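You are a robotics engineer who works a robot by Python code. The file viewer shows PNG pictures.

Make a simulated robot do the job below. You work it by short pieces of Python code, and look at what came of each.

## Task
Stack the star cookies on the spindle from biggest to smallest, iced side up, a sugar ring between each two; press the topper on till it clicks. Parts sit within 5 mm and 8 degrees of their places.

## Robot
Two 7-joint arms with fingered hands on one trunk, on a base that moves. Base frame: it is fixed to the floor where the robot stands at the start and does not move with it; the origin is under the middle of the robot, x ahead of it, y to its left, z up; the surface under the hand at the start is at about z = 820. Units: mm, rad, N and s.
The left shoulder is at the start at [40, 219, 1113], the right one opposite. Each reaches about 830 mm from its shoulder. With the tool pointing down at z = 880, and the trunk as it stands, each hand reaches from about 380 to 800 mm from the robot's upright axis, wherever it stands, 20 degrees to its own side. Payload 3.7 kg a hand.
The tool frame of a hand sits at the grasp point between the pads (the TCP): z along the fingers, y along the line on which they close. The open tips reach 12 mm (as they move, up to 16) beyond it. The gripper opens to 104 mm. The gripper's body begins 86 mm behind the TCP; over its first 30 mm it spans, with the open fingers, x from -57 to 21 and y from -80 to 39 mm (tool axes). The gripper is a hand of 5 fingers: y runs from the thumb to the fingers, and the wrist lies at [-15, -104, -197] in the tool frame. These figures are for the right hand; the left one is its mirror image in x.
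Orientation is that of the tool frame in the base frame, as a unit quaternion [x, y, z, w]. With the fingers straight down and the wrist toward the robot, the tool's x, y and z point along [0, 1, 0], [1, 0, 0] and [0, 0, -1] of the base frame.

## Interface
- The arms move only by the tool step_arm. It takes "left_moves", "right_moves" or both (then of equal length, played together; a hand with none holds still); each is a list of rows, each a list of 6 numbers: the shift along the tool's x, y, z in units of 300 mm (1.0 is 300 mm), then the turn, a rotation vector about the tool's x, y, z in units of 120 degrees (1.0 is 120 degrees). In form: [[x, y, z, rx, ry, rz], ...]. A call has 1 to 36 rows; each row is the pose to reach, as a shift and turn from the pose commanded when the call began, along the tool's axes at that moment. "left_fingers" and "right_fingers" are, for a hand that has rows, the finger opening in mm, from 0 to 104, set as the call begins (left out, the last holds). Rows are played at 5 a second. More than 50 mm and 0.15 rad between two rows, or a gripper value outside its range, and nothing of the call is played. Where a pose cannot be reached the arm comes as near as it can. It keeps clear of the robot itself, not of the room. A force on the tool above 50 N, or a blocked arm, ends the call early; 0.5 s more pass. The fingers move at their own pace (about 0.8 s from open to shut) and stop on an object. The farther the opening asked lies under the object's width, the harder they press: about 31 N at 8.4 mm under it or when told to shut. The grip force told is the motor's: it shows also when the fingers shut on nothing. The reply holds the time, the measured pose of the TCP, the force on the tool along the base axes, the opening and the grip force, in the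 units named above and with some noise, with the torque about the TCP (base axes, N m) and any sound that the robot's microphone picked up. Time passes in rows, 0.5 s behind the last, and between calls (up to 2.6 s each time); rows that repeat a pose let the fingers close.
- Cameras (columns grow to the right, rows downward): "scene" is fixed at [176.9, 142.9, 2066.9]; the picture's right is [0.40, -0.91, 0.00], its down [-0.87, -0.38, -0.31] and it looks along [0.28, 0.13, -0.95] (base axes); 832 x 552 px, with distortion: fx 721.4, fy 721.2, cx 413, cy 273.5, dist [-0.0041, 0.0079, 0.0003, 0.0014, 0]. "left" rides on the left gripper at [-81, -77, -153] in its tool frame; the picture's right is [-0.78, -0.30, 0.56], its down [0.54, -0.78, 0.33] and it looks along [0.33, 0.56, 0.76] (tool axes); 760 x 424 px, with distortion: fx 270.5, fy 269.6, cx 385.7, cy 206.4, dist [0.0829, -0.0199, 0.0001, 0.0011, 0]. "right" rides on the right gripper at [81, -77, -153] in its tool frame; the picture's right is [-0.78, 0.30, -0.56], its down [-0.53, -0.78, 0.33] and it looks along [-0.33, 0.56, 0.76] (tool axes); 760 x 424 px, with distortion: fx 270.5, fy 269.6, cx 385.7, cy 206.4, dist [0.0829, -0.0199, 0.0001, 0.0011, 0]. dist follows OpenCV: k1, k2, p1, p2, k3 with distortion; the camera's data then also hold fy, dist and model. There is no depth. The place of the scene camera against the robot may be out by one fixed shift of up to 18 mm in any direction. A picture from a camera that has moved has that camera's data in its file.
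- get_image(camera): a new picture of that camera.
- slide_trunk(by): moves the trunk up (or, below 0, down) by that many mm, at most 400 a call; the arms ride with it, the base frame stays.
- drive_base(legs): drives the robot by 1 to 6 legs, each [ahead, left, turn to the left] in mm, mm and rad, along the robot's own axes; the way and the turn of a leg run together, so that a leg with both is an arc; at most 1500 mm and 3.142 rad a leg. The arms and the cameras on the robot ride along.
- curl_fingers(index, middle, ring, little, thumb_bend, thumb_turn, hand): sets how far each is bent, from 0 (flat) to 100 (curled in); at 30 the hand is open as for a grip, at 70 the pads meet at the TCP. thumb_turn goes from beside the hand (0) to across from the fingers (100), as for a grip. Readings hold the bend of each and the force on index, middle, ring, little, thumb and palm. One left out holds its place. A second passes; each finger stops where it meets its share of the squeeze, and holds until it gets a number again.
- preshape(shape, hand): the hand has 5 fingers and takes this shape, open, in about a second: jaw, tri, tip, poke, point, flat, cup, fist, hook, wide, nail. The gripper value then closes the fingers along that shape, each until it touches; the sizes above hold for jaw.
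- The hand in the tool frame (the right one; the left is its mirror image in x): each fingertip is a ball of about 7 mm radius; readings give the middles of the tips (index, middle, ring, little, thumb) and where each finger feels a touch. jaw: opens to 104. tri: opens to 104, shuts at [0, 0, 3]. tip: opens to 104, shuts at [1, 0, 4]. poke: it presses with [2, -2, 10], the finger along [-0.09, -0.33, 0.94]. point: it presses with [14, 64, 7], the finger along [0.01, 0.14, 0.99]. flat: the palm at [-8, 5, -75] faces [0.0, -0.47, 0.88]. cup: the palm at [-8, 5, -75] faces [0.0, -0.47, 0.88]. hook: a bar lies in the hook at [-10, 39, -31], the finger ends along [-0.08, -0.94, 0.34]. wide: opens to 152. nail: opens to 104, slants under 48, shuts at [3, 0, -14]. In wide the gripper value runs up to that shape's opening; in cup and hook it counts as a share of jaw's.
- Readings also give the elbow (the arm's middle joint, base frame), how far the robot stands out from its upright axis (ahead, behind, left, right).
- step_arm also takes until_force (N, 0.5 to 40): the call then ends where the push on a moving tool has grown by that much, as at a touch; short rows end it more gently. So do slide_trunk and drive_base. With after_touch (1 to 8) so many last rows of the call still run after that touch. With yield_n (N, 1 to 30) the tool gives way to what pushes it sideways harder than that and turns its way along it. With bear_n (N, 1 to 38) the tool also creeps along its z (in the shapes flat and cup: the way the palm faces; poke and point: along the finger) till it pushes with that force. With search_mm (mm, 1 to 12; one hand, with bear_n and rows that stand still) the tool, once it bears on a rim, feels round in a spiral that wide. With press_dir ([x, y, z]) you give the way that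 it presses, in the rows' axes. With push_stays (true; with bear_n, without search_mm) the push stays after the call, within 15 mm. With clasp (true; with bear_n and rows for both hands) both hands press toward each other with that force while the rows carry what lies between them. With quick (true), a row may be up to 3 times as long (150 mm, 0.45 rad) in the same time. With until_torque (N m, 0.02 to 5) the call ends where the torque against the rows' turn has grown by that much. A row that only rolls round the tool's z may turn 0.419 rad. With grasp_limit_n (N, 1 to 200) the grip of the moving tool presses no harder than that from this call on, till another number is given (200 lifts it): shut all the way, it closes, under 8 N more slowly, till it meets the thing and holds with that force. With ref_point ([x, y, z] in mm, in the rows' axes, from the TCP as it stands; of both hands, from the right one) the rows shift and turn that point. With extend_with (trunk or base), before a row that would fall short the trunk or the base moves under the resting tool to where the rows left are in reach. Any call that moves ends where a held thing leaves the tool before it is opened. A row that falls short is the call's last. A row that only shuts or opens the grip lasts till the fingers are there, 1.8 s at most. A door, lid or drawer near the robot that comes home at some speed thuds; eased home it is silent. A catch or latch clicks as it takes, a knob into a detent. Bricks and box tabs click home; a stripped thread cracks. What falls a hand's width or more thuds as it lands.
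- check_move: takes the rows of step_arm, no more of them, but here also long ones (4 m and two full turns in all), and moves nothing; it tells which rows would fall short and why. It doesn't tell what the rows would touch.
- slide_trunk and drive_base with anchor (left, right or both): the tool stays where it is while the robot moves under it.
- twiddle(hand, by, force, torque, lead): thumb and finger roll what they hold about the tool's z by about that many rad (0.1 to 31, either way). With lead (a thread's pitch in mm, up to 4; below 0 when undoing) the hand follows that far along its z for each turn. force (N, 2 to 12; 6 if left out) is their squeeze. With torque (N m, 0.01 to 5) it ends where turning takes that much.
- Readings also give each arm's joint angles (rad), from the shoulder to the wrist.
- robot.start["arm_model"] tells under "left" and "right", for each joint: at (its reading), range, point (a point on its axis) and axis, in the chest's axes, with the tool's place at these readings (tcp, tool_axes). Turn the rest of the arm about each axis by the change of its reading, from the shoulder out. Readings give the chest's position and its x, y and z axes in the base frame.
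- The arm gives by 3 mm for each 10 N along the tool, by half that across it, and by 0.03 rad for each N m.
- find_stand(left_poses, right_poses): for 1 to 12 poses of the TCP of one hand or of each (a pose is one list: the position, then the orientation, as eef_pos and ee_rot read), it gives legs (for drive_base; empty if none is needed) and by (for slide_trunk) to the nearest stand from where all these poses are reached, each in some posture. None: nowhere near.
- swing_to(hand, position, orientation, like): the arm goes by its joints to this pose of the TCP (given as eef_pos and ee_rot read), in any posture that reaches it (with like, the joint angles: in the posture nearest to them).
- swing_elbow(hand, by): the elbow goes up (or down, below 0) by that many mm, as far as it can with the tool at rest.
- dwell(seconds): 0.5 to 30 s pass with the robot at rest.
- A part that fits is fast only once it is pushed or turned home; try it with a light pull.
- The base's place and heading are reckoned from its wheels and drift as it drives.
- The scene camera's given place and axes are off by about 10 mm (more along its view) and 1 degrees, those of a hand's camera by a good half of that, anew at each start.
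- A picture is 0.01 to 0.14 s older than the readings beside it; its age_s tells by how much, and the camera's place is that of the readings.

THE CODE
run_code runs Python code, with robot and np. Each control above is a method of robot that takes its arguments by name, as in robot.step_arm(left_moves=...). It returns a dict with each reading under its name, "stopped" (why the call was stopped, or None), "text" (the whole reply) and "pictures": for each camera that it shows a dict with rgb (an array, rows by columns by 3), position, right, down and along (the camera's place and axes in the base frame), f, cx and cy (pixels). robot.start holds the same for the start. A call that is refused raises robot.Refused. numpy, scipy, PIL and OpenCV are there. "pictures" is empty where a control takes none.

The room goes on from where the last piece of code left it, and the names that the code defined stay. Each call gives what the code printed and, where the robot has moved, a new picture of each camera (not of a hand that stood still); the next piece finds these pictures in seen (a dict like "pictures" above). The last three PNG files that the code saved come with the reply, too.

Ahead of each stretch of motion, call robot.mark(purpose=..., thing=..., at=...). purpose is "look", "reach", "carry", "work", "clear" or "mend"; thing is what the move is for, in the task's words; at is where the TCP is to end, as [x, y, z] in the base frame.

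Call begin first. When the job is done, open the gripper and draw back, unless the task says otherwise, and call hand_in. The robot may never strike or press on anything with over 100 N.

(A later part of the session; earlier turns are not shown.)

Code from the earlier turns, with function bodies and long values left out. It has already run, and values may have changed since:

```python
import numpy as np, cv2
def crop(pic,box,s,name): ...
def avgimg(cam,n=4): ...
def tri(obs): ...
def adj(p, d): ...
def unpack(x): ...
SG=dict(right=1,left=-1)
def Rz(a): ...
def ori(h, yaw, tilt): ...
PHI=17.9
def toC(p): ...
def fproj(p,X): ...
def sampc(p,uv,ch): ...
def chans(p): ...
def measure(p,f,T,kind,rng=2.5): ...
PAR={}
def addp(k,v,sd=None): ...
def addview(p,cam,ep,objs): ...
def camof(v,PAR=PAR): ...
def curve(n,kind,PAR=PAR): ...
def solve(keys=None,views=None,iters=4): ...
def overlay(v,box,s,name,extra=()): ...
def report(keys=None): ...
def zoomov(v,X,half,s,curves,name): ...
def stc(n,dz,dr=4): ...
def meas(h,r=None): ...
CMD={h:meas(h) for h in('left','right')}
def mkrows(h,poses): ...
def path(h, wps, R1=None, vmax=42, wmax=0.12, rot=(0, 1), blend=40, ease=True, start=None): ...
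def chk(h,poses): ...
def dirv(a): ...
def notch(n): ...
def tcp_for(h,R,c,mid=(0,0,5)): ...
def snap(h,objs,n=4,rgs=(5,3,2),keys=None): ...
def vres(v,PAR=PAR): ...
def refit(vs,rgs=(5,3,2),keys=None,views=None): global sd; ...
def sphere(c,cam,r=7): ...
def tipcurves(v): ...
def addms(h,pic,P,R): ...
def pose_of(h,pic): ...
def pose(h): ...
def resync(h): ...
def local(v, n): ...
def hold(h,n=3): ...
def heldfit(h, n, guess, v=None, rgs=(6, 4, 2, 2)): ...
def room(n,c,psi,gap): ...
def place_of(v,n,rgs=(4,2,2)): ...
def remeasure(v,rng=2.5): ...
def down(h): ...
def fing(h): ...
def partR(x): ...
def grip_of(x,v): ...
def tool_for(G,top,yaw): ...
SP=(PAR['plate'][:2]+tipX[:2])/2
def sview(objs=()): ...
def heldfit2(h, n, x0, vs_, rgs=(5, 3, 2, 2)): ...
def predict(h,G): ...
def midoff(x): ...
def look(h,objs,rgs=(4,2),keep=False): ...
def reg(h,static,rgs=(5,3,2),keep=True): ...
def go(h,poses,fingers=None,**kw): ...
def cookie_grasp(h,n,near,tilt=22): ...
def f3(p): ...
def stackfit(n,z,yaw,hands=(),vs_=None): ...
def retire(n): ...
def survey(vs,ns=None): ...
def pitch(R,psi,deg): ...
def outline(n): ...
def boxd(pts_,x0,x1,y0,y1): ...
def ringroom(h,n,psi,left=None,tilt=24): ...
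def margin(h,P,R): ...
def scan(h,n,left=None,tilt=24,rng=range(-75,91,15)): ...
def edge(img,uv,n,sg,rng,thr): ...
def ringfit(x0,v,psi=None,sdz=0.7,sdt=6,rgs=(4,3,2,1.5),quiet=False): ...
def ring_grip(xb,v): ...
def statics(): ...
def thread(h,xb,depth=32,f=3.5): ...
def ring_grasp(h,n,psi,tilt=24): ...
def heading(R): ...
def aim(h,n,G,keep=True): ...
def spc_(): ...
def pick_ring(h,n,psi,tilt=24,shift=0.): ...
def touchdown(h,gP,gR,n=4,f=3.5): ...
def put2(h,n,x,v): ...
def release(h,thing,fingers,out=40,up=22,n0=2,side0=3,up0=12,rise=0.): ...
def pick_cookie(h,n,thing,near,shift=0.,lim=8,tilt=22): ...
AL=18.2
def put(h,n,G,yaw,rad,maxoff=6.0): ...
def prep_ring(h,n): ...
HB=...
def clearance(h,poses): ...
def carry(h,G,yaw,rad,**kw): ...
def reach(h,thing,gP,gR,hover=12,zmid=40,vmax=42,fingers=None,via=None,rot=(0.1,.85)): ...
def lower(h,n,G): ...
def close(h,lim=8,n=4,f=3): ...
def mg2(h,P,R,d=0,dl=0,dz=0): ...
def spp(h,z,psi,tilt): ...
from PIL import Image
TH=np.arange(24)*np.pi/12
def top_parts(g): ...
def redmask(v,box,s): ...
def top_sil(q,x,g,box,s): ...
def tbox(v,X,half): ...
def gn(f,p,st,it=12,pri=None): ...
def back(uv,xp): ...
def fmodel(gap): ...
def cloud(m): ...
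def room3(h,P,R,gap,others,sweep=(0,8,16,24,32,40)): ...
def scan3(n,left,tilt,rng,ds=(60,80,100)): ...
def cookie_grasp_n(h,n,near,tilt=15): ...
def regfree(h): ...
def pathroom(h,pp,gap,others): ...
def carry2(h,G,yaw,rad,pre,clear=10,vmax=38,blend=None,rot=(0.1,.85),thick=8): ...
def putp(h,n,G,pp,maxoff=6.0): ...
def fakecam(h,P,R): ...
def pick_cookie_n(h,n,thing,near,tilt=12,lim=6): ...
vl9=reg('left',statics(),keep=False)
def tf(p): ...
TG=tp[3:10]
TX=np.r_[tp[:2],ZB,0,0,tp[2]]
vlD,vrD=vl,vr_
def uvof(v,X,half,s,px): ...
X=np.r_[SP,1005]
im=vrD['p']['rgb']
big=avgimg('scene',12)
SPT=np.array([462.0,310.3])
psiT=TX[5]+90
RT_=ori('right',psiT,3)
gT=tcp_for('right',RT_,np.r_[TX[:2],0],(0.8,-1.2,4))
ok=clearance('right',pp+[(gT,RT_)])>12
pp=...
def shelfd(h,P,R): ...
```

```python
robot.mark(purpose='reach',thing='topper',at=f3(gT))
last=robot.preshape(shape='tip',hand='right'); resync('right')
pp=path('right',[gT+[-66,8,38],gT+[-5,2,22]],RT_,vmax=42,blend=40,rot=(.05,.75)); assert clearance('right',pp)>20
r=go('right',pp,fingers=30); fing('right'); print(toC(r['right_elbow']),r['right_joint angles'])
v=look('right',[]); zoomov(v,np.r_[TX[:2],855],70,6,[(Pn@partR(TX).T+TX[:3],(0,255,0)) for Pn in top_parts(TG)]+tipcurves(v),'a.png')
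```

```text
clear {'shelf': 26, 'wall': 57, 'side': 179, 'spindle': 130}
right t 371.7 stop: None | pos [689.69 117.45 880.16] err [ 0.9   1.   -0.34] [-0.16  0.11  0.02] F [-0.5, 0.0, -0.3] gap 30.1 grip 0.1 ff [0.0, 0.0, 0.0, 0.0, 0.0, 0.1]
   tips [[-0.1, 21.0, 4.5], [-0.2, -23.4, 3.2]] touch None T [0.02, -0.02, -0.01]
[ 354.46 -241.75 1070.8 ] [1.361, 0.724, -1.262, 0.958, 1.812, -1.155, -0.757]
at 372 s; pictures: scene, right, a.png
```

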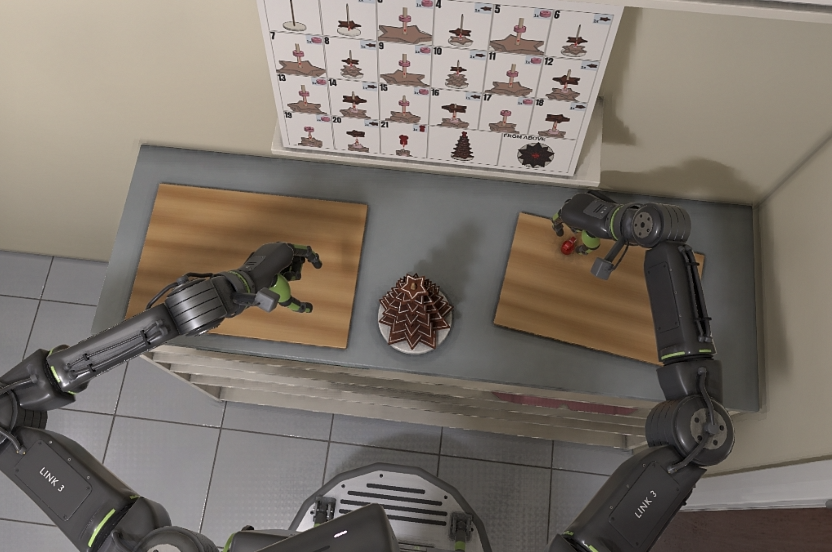

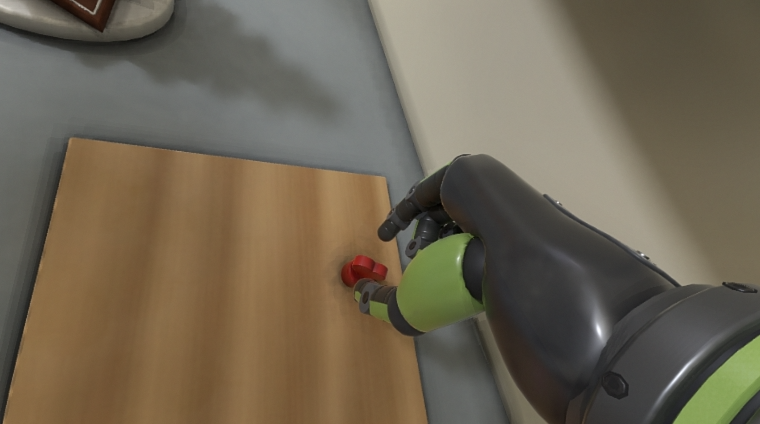

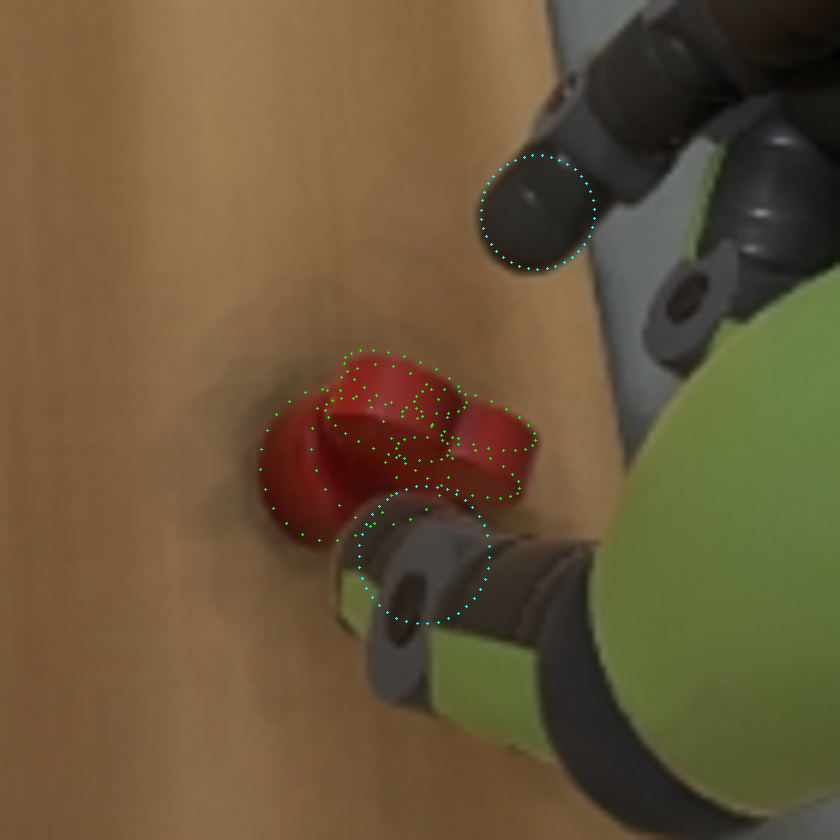

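```python
def topfit(x0,vs_,free=(0,1,2,3,4,5),sd=(5,5,5,8,8,8),half=42,it=7,show=None):
    # topper pose from its red outline; pixels of the fingers (not red, dark or green) give no evidence
    x0=np.array(x0,float); D=[]
    for v in vs_:
        q=camof(v); c0=x0[:3]+[0,0,19]; hf=int(np.clip(30*q['f']/((c0-q['position'])@q['along'])*1.15,12,90)); b=tbox(v,c0,hf)
        b=np.clip(b,0,[v['p']['rgb'].shape[1],v['p']['rgb'].shape[0]]*2); s=3 if hf>30 else 5
        m=redmask(v,tuple(b),s); w=np.ones_like(m)
        if 'occ' in v:
            o=np.zeros(m.shape,np.uint8)
            for Pn in v['occ']: cv2.fillConvexPoly(o,cv2.convexHull(np.round((fproj(q,Pn)-b[:2]+.5)*s-.5).astype(np.int32)),1)
            w[o>0]=0
        D.append((q,b,s,m,w))
    free=list(free)
    def f(p):
        x=x0.copy(); x[free]=p; out=[]
        for q,b,s,m,w in D:
            e=top_sil(q,x,TG,b,s)-m; out.append((np.where(e>0,e*w,e)*(3/s)).ravel())
        return np.concatenate(out+[(p-x0[free])/np.array(sd)[free]*3])
    p,res=gn(f,x0[free],np.array([.25,.25,.25,1,1,1.5])[free],it=it); x=x0.copy(); x[free]=p
    print('  topper',x,'res',round(res,3)); return x
def topcurves(x): return [(Pn@partR(x).T+x[:3],(0,255,0)) for Pn in top_parts(TG)]
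def ball(c_,r_): return c_+r_*np.array([[np.cos(a)*np.cos(b),np.sin(a)*np.cos(b),np.sin(b)] for a in TH[::2] for b in np.linspace(-1.4,1.4,7)])
def thumbocc(P,R,tips):
    t=tips[4]; return [np.vstack([ball(P+R@t,9),ball(P+R@(t+[0,-14,-22]),12.5)]),np.vstack([ball(P+R@(t+[0,-14,-22]),12.5),ball(P+R@(t+[0,-25,-55]),15)])]
v['occ']=thumbocc(*v['pose'],v['tips']); x=topfit(TX,[v],free=(0,1,5))
RT_=ori('right',x[5]+90,3); gT=tcp_for('right',RT_,np.r_[x[:2],0],(0.6,-1.2,4)); gT[2]=858.8; TX2=x
r=go('right',path('right',[gT+[0,0,10],gT],RT_,vmax=9,blend=5),until_force=3); fing('right')
v=look('right',[]); v['occ']=thumbocc(*v['pose'],v['tips']); x=topfit(TX2,[v],free=(0,1)); P,R=v['pose']
print('heart in tool',R.T@(x[:3]+[0,0,27]-P))
zoomov(v,np.r_[TX[:2],850],55,8,topcurves(x)+tipcurves(v),'a.png')
vl=reg('left',statics(),keep=False); zoomov(vl,np.r_[TX[:2],855],45,10,topcurves(x),'b.png')
```

```text
topper [692.43 112.79 827.25   0.     0.   -20.66] res 0.045
right t 373.1 stop: None | pos [692.1  112.97 859.72] err [-1.51 -0.66  0.92] [-0.14 -0.04 -0.17] F [0.3, -0.2, 0.7] gap 30.1 grip 0.0 ff [0.1, 0.0, 0.1, 0.0, 0.0, 0.1]
   tips [[-0.1, 21.0, 4.5], [-0.2, -23.4, 3.2]] touch None T [-0.04, 0.0, -0.01]
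  topper [692.68 111.49 827.25   0.     0.   -20.66] res 0.062
heart in tool [-1.34 -1.16  5.41]
  reg [ 0.49 -0.44 -0.11  0.03  0.05 -0.02] ['plate'] res 0.47 tcp [411.72 465.29 964.99]
at 373 s; pictures: scene, right, a.png, b.png
```

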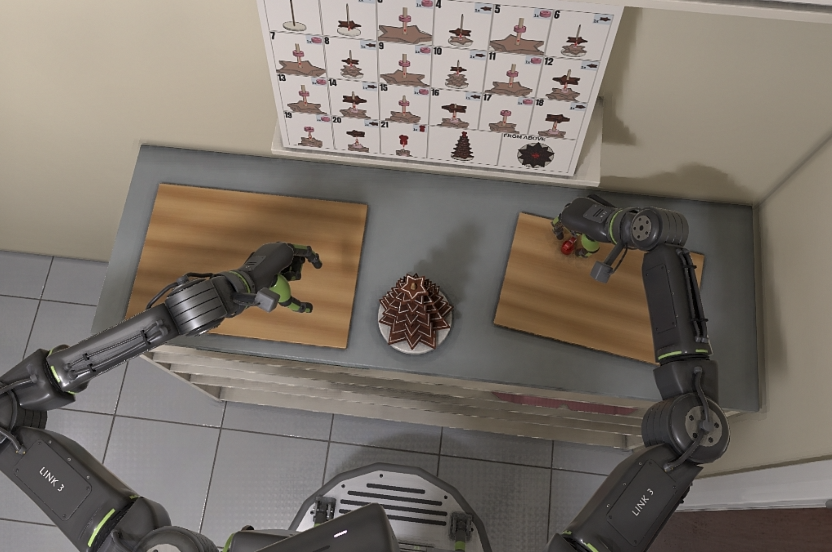

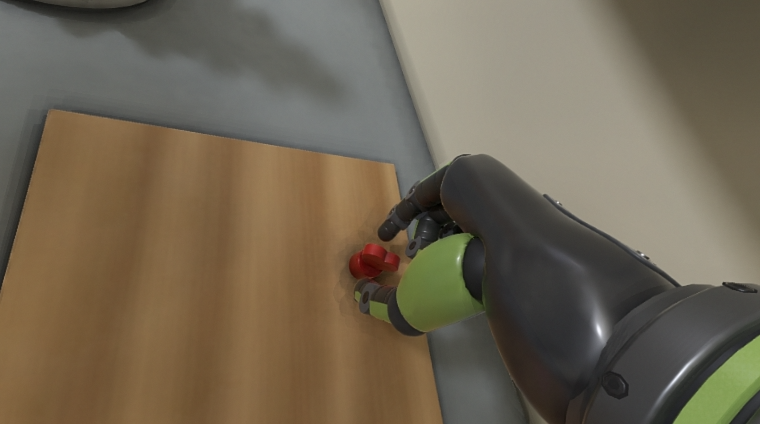

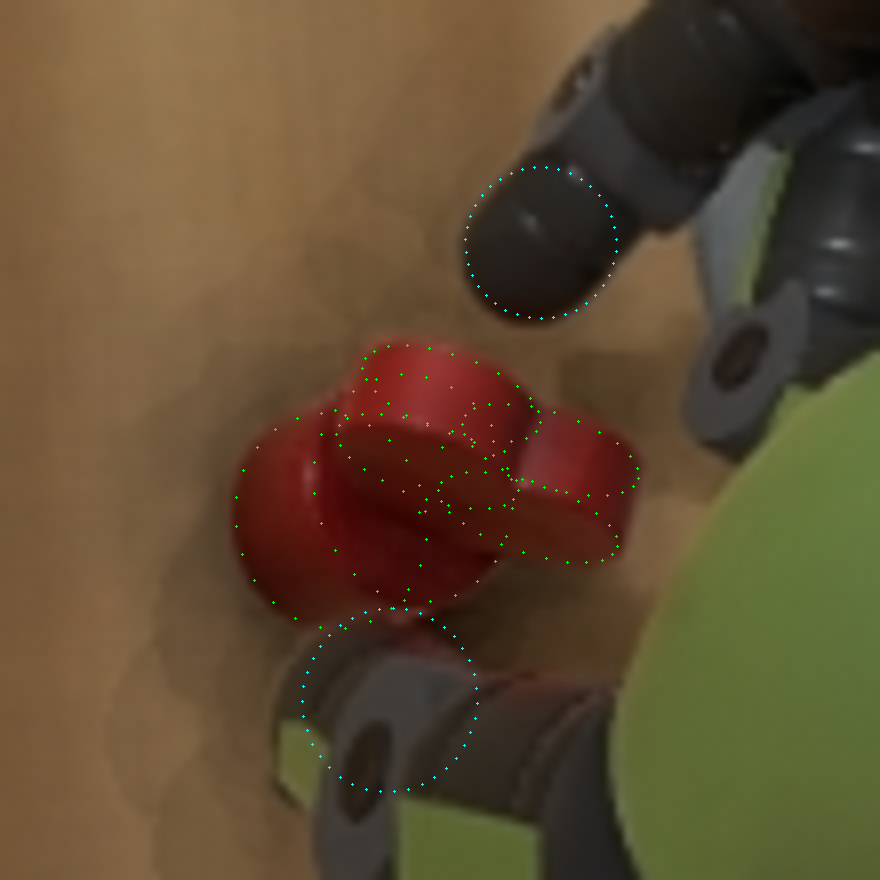

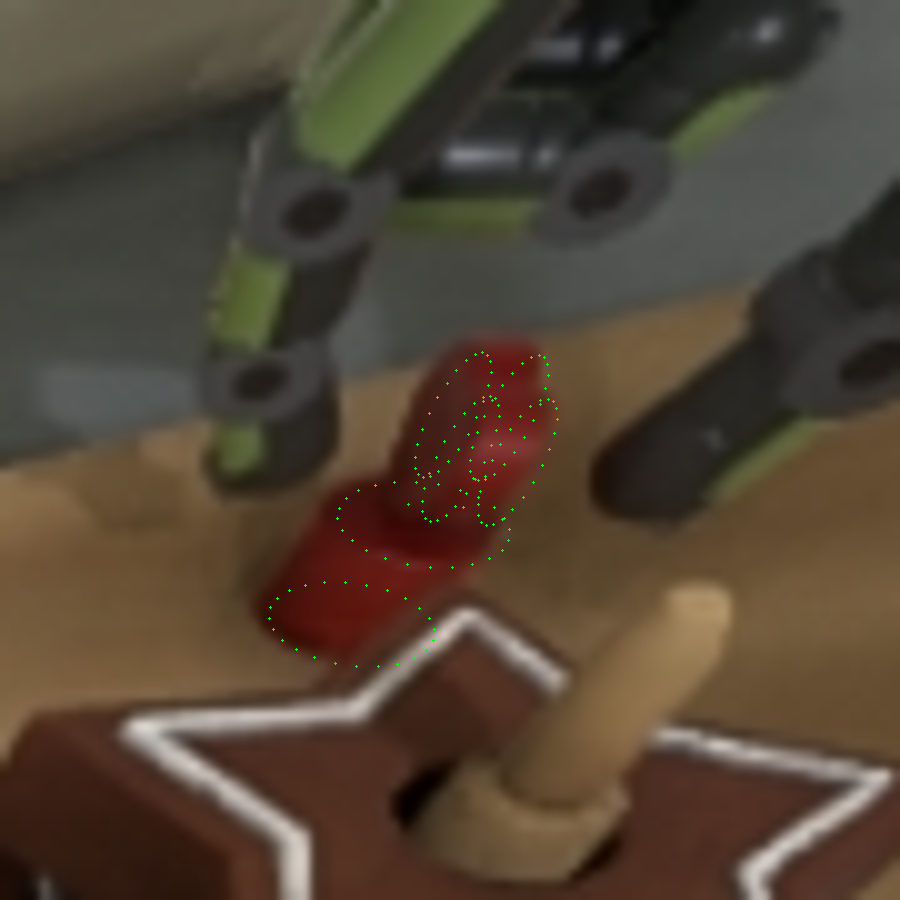

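```python
P0,R0_=CMD['right']; P1=P0+R0_@[-1.3,0,0.6]
r=go('right',[(P1,R0_)]*4,fingers=0,grasp_limit_n=16); fing('right')
v=look('right',[]); v['occ']=thumbocc(*v['pose'],v['tips']); xt=topfit(x,[v],sd=(5,5,.5,5,5,8)); P,R=v['pose']
print('heart in tool',R.T@(xt[:3]+partR(xt)@[0,0,27]-P))
zoomov(v,np.r_[TX[:2],850],55,8,topcurves(xt)+tipcurves(v),'a.png')
ff=r['right_finger forces']
if min(ff[0],ff[4])>5:
    GT=grip_of(xt,v); robot.mark(purpose='carry',thing='topper',at=f3([*SPT,1040]))
    P0,R0_=CMD['right']; r=go('right',[(P0+[-z*.35,0,z],R0_) for z in (3,9,16)]); fing('right')
    v=look('right',[]); v['occ']=thumbocc(*v['pose'],v['tips']); CMD['right']=v['pose']; xt=topfit(predict('right',GT),[v],sd=(3,3,1,6,6,8)); vt=v
    zoomov(v,xt[:3]+[0,0,20],55,8,topcurves(xt)+tipcurves(v),'b.png')
    vl=reg('left',statics(),keep=False); zoomov(vl,xt[:3]+[0,0,20],45,10,topcurves(xt),'c.png')
```

```text
right t 374.4 stop: None | pos [694.82 114.21 858.72] err [ 1.53  1.69 -0.33] [-0.01  0.06  0.03] F [-0.5, 0.9, 0.0] gap 1.7 grip 15.8 ff [7.3, 0.0, 0.0, 0.1, 7.4, 0.0]
   tips [[2.2, 7.6, 4.1], [0.1, -9.1, 3.3]] touch [[1.2, 2.9, 3.7], None, None, None, [-0.1, -5.1, 3.5]] T [-0.01, -0.01, 0.0]
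  topper [693.1  111.85 826.96  -1.28   2.88 -19.52] res 0.08
heart in tool [-0.54 -1.76  4.78]
right t 375.4 stop: None | pos [687.98 112.15 876.29] err [-1.23 -2.05  1.57] [-0.05 -0.18  0.04] F [-0.7, 0.5, -1.5] gap 2.4 grip 16.0 ff [15.8, 0.0, 0.0, 0.0, 15.8, 0.0]
   tips [[2.7, 7.2, 4.4], [-0.8, -8.9, 2.4]] touch [[1.8, 4.7, 4.1], None, None, None, [1.1, -4.2, 3.1]] T [0.01, -0.04, 0.0]
  topper [686.19 109.99 843.78  -3.77   4.34  -5.81] res 0.104
  reg [ 0.5  -0.39 -0.07  0.02  0.04 -0.02] ['plate'] res 0.48 tcp [411.64 465.28 965.04]
at 375 s; pictures: scene, right, a.png, b.png, c.png
```

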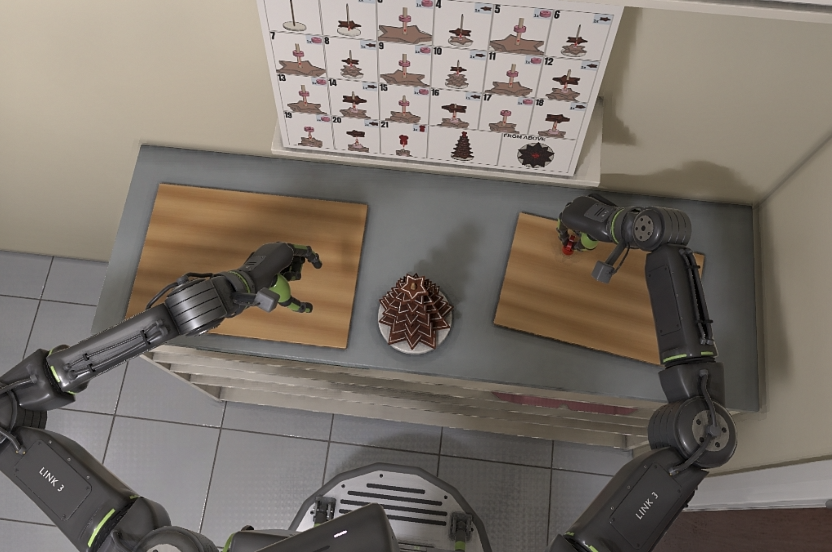

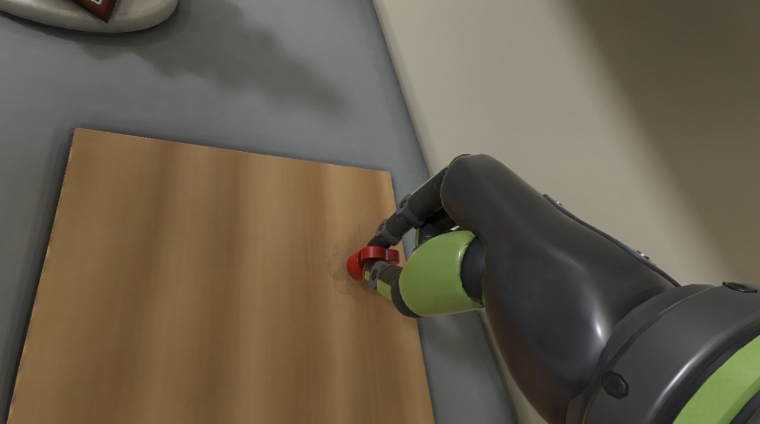

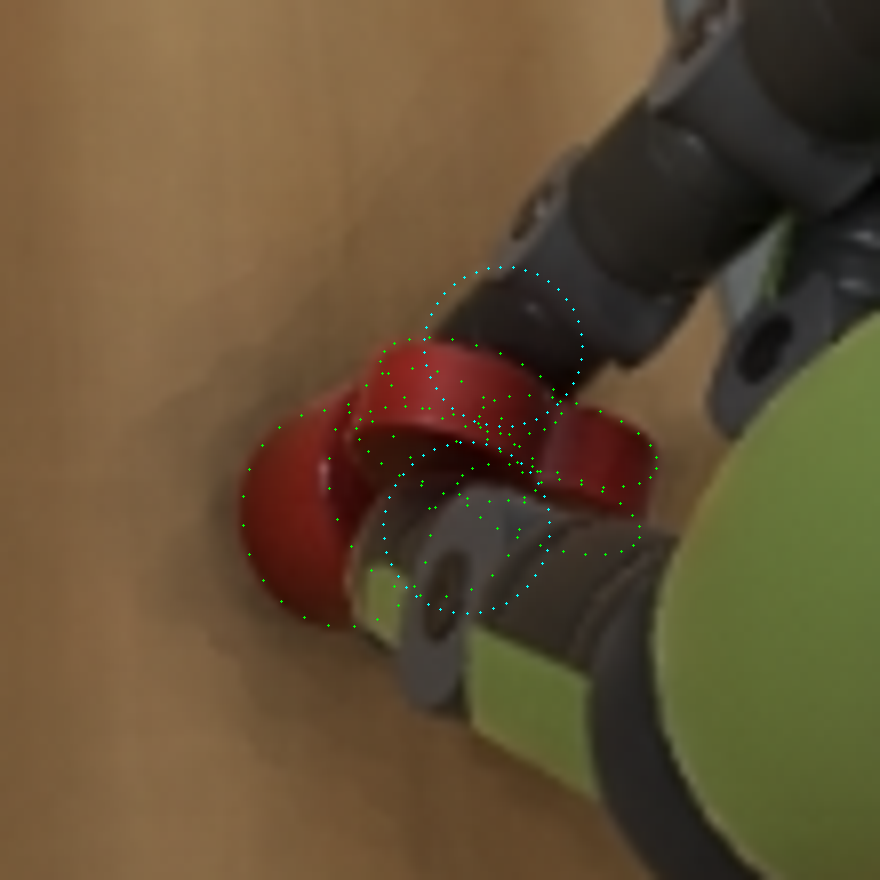

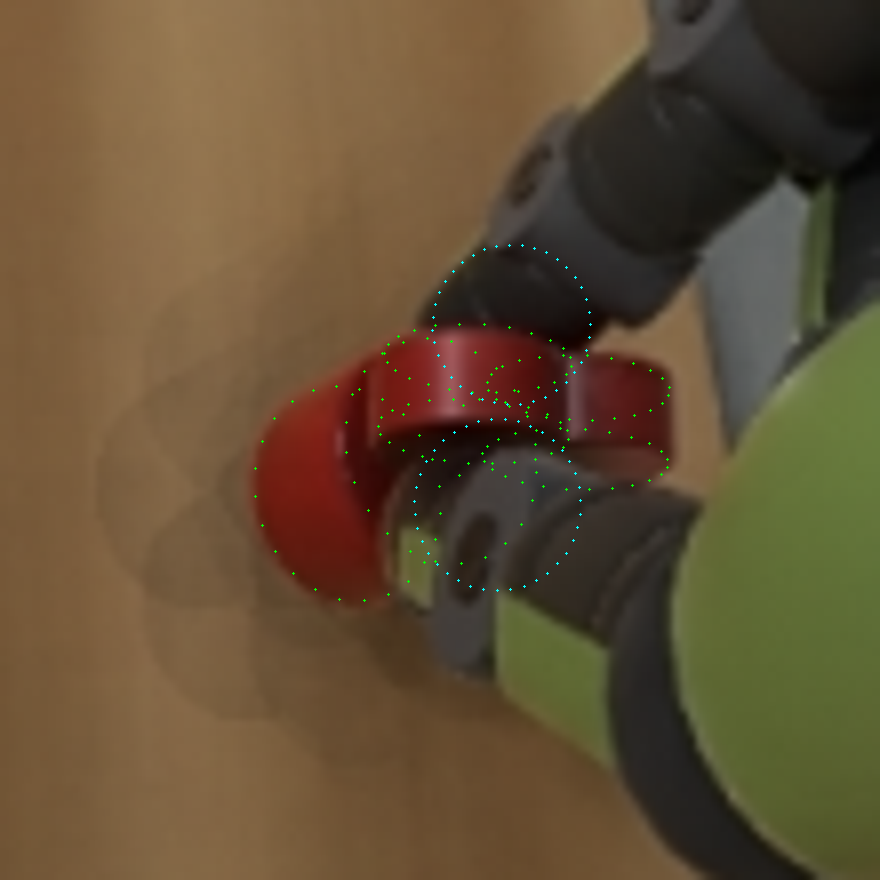

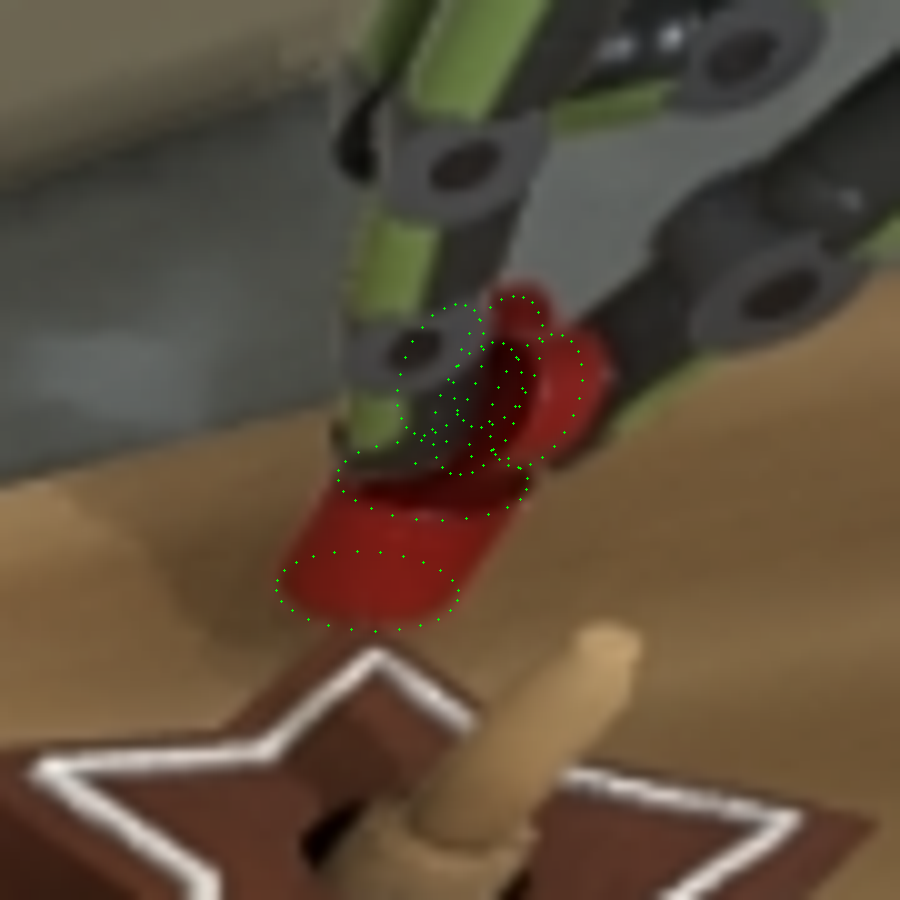

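```python
def redmask(v,box,s):
    im=np.array(Image.fromarray(v['p']['rgb']).crop(box).resize(((box[2]-box[0])*s,(box[3]-box[1])*s),Image.BICUBIC)).astype(float)
    k=im[...,1]/(im[...,0]+3)
    return np.clip((v.get('thr',.45)-k)/v.get('wid',.16)+.5,0,1)
def occl(P,R,tips,which='ti'):
    o=thumbocc(P,R,tips) if 't' in which else []
    if 'i' in which:
        t=tips[0]; o=o+[np.vstack([ball(P+R@t,8.5),ball(P+R@(t+[2,12,-16]),10.5)]),np.vstack([ball(P+R@(t+[2,12,-16]),10.5),ball(P+R@(t+[4,28,-38]),11)])]
    return o
vt=look('right',[]); vt['occ']=occl(*vt['pose'],vt['tips'],'t'); CMD['right']=vt['pose']
vl=look('left',[]); PAR[vl['k']][:]=0
# left camera stands still: use its pose as registered on the parts earlier
for a in('position','right','down','along'): vl['p'][a]=adj(vl9['p'],PAR[vl9['k']])[a]
vl['occ']=occl(*vt['pose'],vt['tips'],'i')
def show2(x,name,vs_,half=(50,38)):
    t=[]
    for v_,hf in zip(vs_,half):
        im=zoomov(v_,x[:3]+[0,0,17],hf,350/hf,topcurves(x),None); t.append(np.array(Image.fromarray(im).resize((700,700))))
    Image.fromarray(np.hstack(t)).save(name)
x1=topfit(xt,[vt],sd=(3,3,1,10,10,10),it=10); x2=topfit(x1,[vt,vl],sd=(3,3,1,10,10,10),it=10); show2(x2,'a.png',[vt,vl])
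print(last['right_fingertips'][0],last['right_fingertips'][4])
crop(vt['p'],(330,215,430,305),9,'b.png')
```

```text
topper [686.73 110.17 842.85  -3.9    3.94  -3.92] res 0.11
  topper [686.61 109.99 843.49  -3.7    1.72   0.39] res 0.099
[2.7, 7.2, 4.4] [-0.8, -8.9, 2.4]
at 375 s; pictures: a.png, b.png
```

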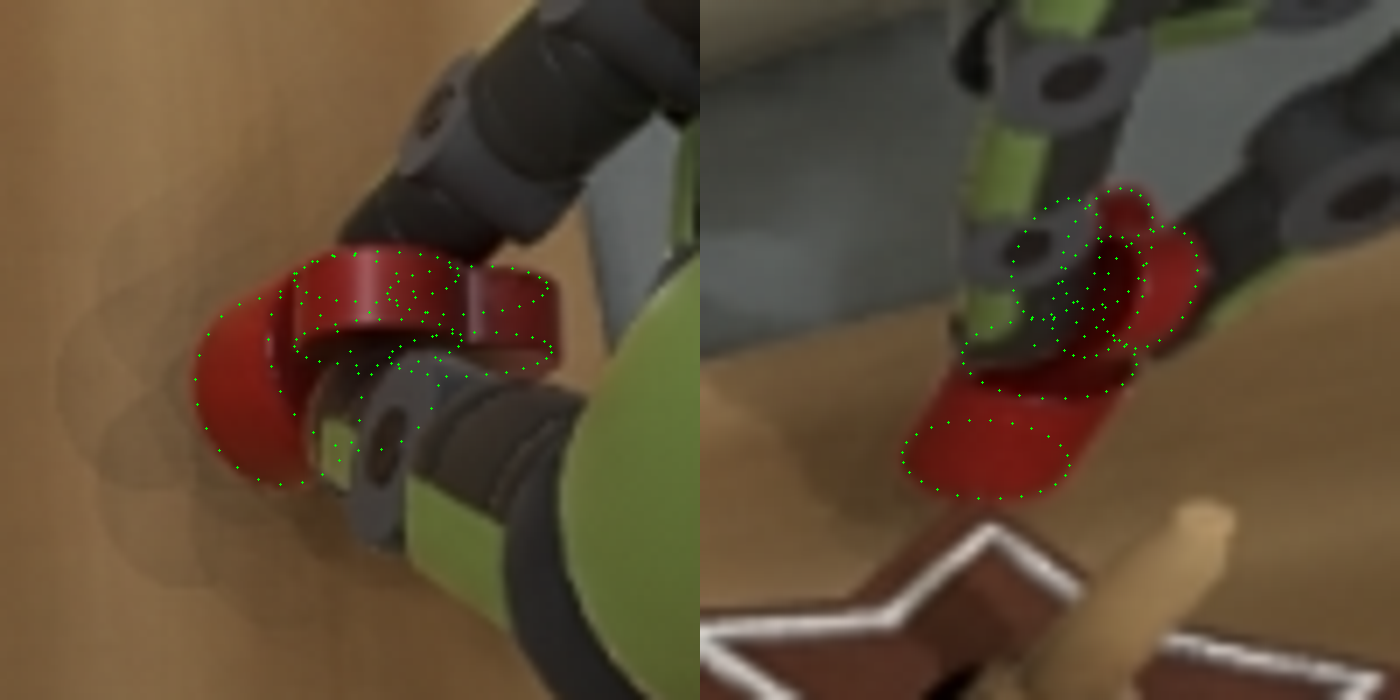

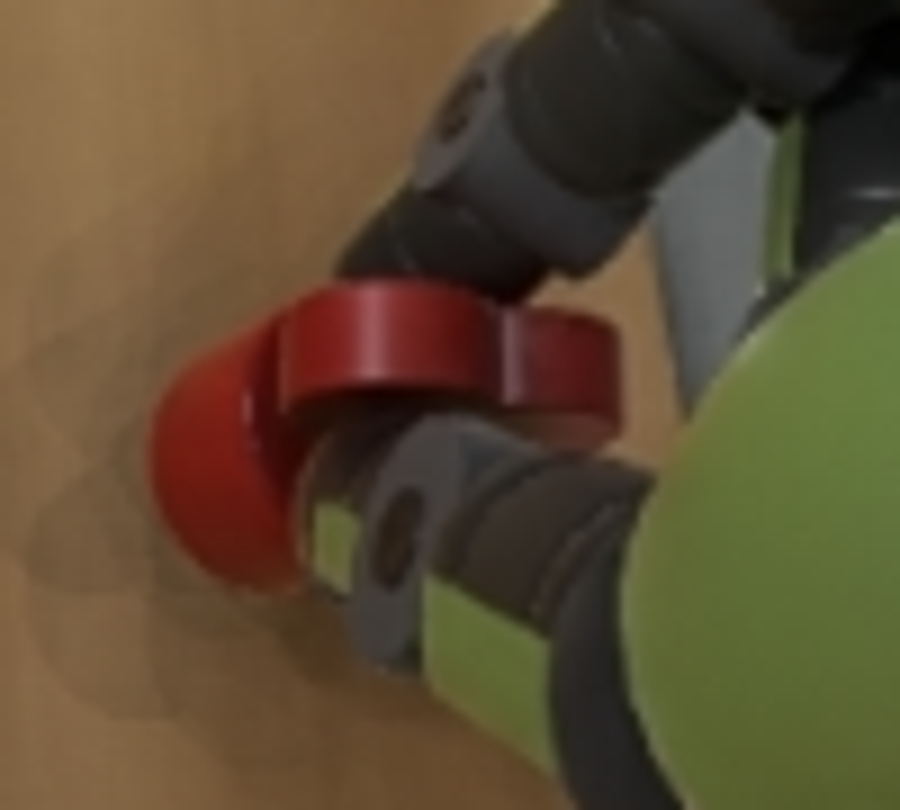

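```python
GT=grip_of(x2,vt); P0,R0_=CMD['right']
pp=path('right',[P0+62*dirv(172)+[0,0,12]],vmax=20); assert clearance('right',pp)>15
r=go('right',pp,fingers=0,grasp_limit_n=10); fing('right')
def leftview():
    v=look('left',[])
    for a in('position','right','down','along'): v['p'][a]=LCAM[a]
    return v
LCAM=adj(vl9['p'],PAR[vl9['k']])
def topnow(G,left=True,thr=.45,sd=(3,3,1.5,10,10,12),which='i',rg=True):
    v=reg('right',['plate'],keep=False) if rg else look('right',[]); CMD['right']=v['pose']; v['occ']=occl(*v['pose'],v['tips'],'t'); v['thr']=thr
    w=leftview(); w['occ']=occl(*v['pose'],v['tips'],which); w['thr']=thr
    x=topfit(predict('right',G),[v,w] if left else [v],sd=sd,it=12); show2(x,'a.png',[v,w],half=(50,max(30,int(1.3*30*270/np.linalg.norm(x[:3]-w['p']['position'])*1.3))))
    print('  twist in grip',round((x[5]+90-heading(v['pose'][1])+90)%180-90,1),'base in tool',grip_of(x,v)[0]); return x,v,w
xt,vt,vl=topnow(GT,rg=False,which='ti')
```

```text
clear {'shelf': 31, 'wall': 65, 'side': 179, 'spindle': 210}
right t 376.9 stop: None | pos [624.76 122.48 886.3 ] err [-1.82  1.7  -1.99] [0.06 0.14 0.04] F [0.7, 0.1, 0.5] gap 1.9 grip 10.3 ff [10.2, 0.1, 0.0, 0.0, 10.0, 0.1]
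   tips [[2.6, 8.4, 4.6], [2.9, -9.8, 3.1]] touch [[2.0, 3.9, 3.6], None, None, None, [2.3, -3.6, 2.7]] T [0.03, -0.02, 0.01]
  topper [620.26 119.98 856.38  -2.63   4.42 -31.78] res 0.133
  twist in grip -11.1 base in tool [ 1.79 -3.86 30.06]
at 377 s; pictures: scene, right, a.png
```

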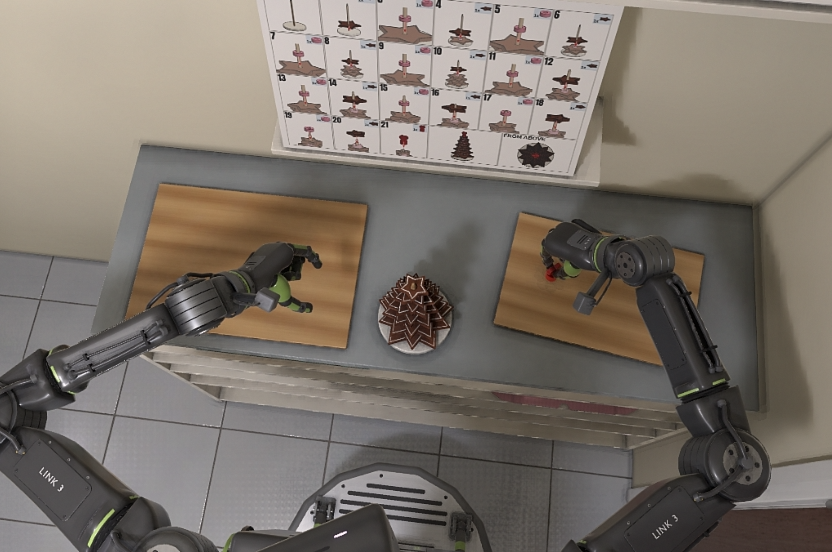

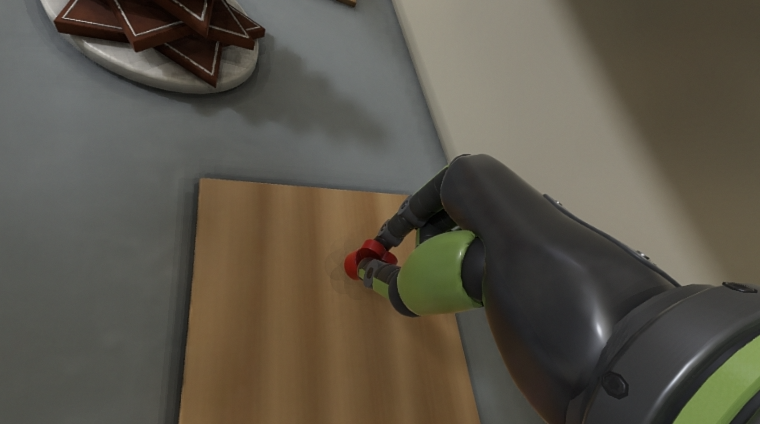

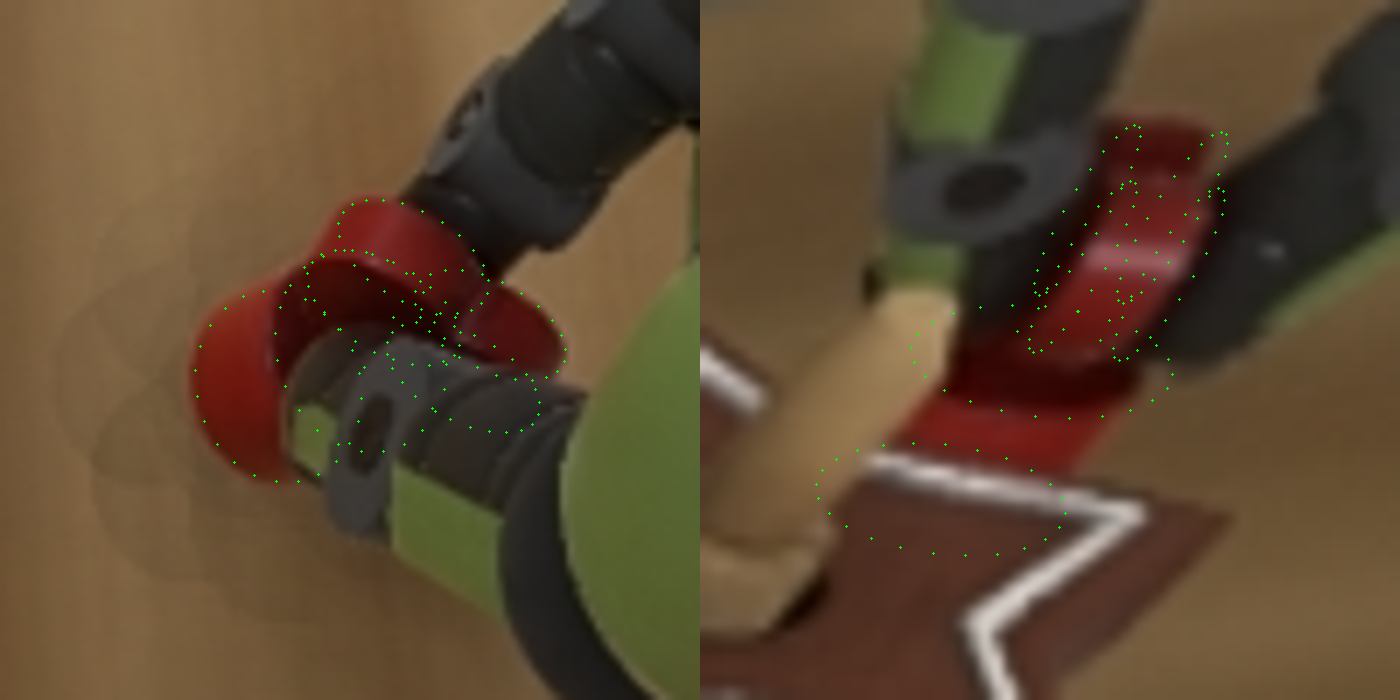

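```python
xt=topfit(np.r_[xt[:2],854.5,xt[3:]],[vt],sd=(3,3,.7,8,8,10),it=12); GT=grip_of(xt,vt); print(GT[0])
Pt,Rt=tool_for(GT,[*SPT,1029],AL-90); P0=CMD['right'][0]; d=Pt-P0; d[2]=0; u=d/np.linalg.norm(d)
pp=path('right',[P0+u*35+[0,0,55],Pt-u*65+[0,0,6],Pt],Rt,vmax=36,rot=(.1,.85),blend=[40,50],wmax=.13)
cl=[max(np.linalg.norm((P+R@GT[0])[:2]-SP)-11-(3 if (P+R@GT[0])[2]>1006 else 24+(1003-(P+R@GT[0])[2])*.3),(P+R@GT[0])[2]-1019.5) for P,R in pp]
print(np.round(cl),heading(Rt),np.degrees(np.arccos(-Rt[2,2]))); assert clearance('right',pp)>15 and min(cl)>6
robot.mark(purpose='carry',thing='topper',at=f3(Pt-[0,0,20]))
r=go('right',pp); fing('right')
xt,vt,vl=topnow(GT,thr=.36)
zoomov(vl,np.r_[SPT,1030],80,6,topcurves(xt)+[(np.array([[*SPT,z] for z in np.arange(1006,1070,2.)]),(255,255,0))],'b.png')
```

```text
topper [620.91 120.4  854.22  -2.87   5.08 -35.32] res 0.072
[ 1.23 -3.24 32.19]
[166. 161. 151. 135. 115.  95.  75.  71.  39.  12.  10.  10.] 32.94699957176739 4.435759654273961
  clear {'shelf': 32, 'wall': 118, 'side': 208, 'spindle': 149}
right t 380.2 stop: None | pos [ 466.18  309.32 1062.93] err [ 3.11 -0.76  1.58] [-0.02 -0.13  0.01] F [-0.3, -0.2, -0.7] gap 3.7 grip 10.5 ff [10.1, 0.1, 0.1, 0.1, 9.9, 0.0]
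   tips [[2.6, 8.4, 4.6], [0.1, -10.9, 2.0]] touch [[2.4, 2.2, 3.5], None, None, None, [0.7, -4.2, 3.0]] T [-0.06, -0.02, -0.03]
  reg [-0.31 -0.8   0.3   0.08 -0.02  0.04] ['plate'] res 0.2 tcp [ 466.53  310.44 1062.86]
  topper [ 465.47  307.27 1030.67   -3.27    0.81  -57.57] res 0.155
  twist in grip -0.6 base in tool [-1.62 -5.14 31.92]
at 380 s; pictures: scene, right, a.png, b.png
```

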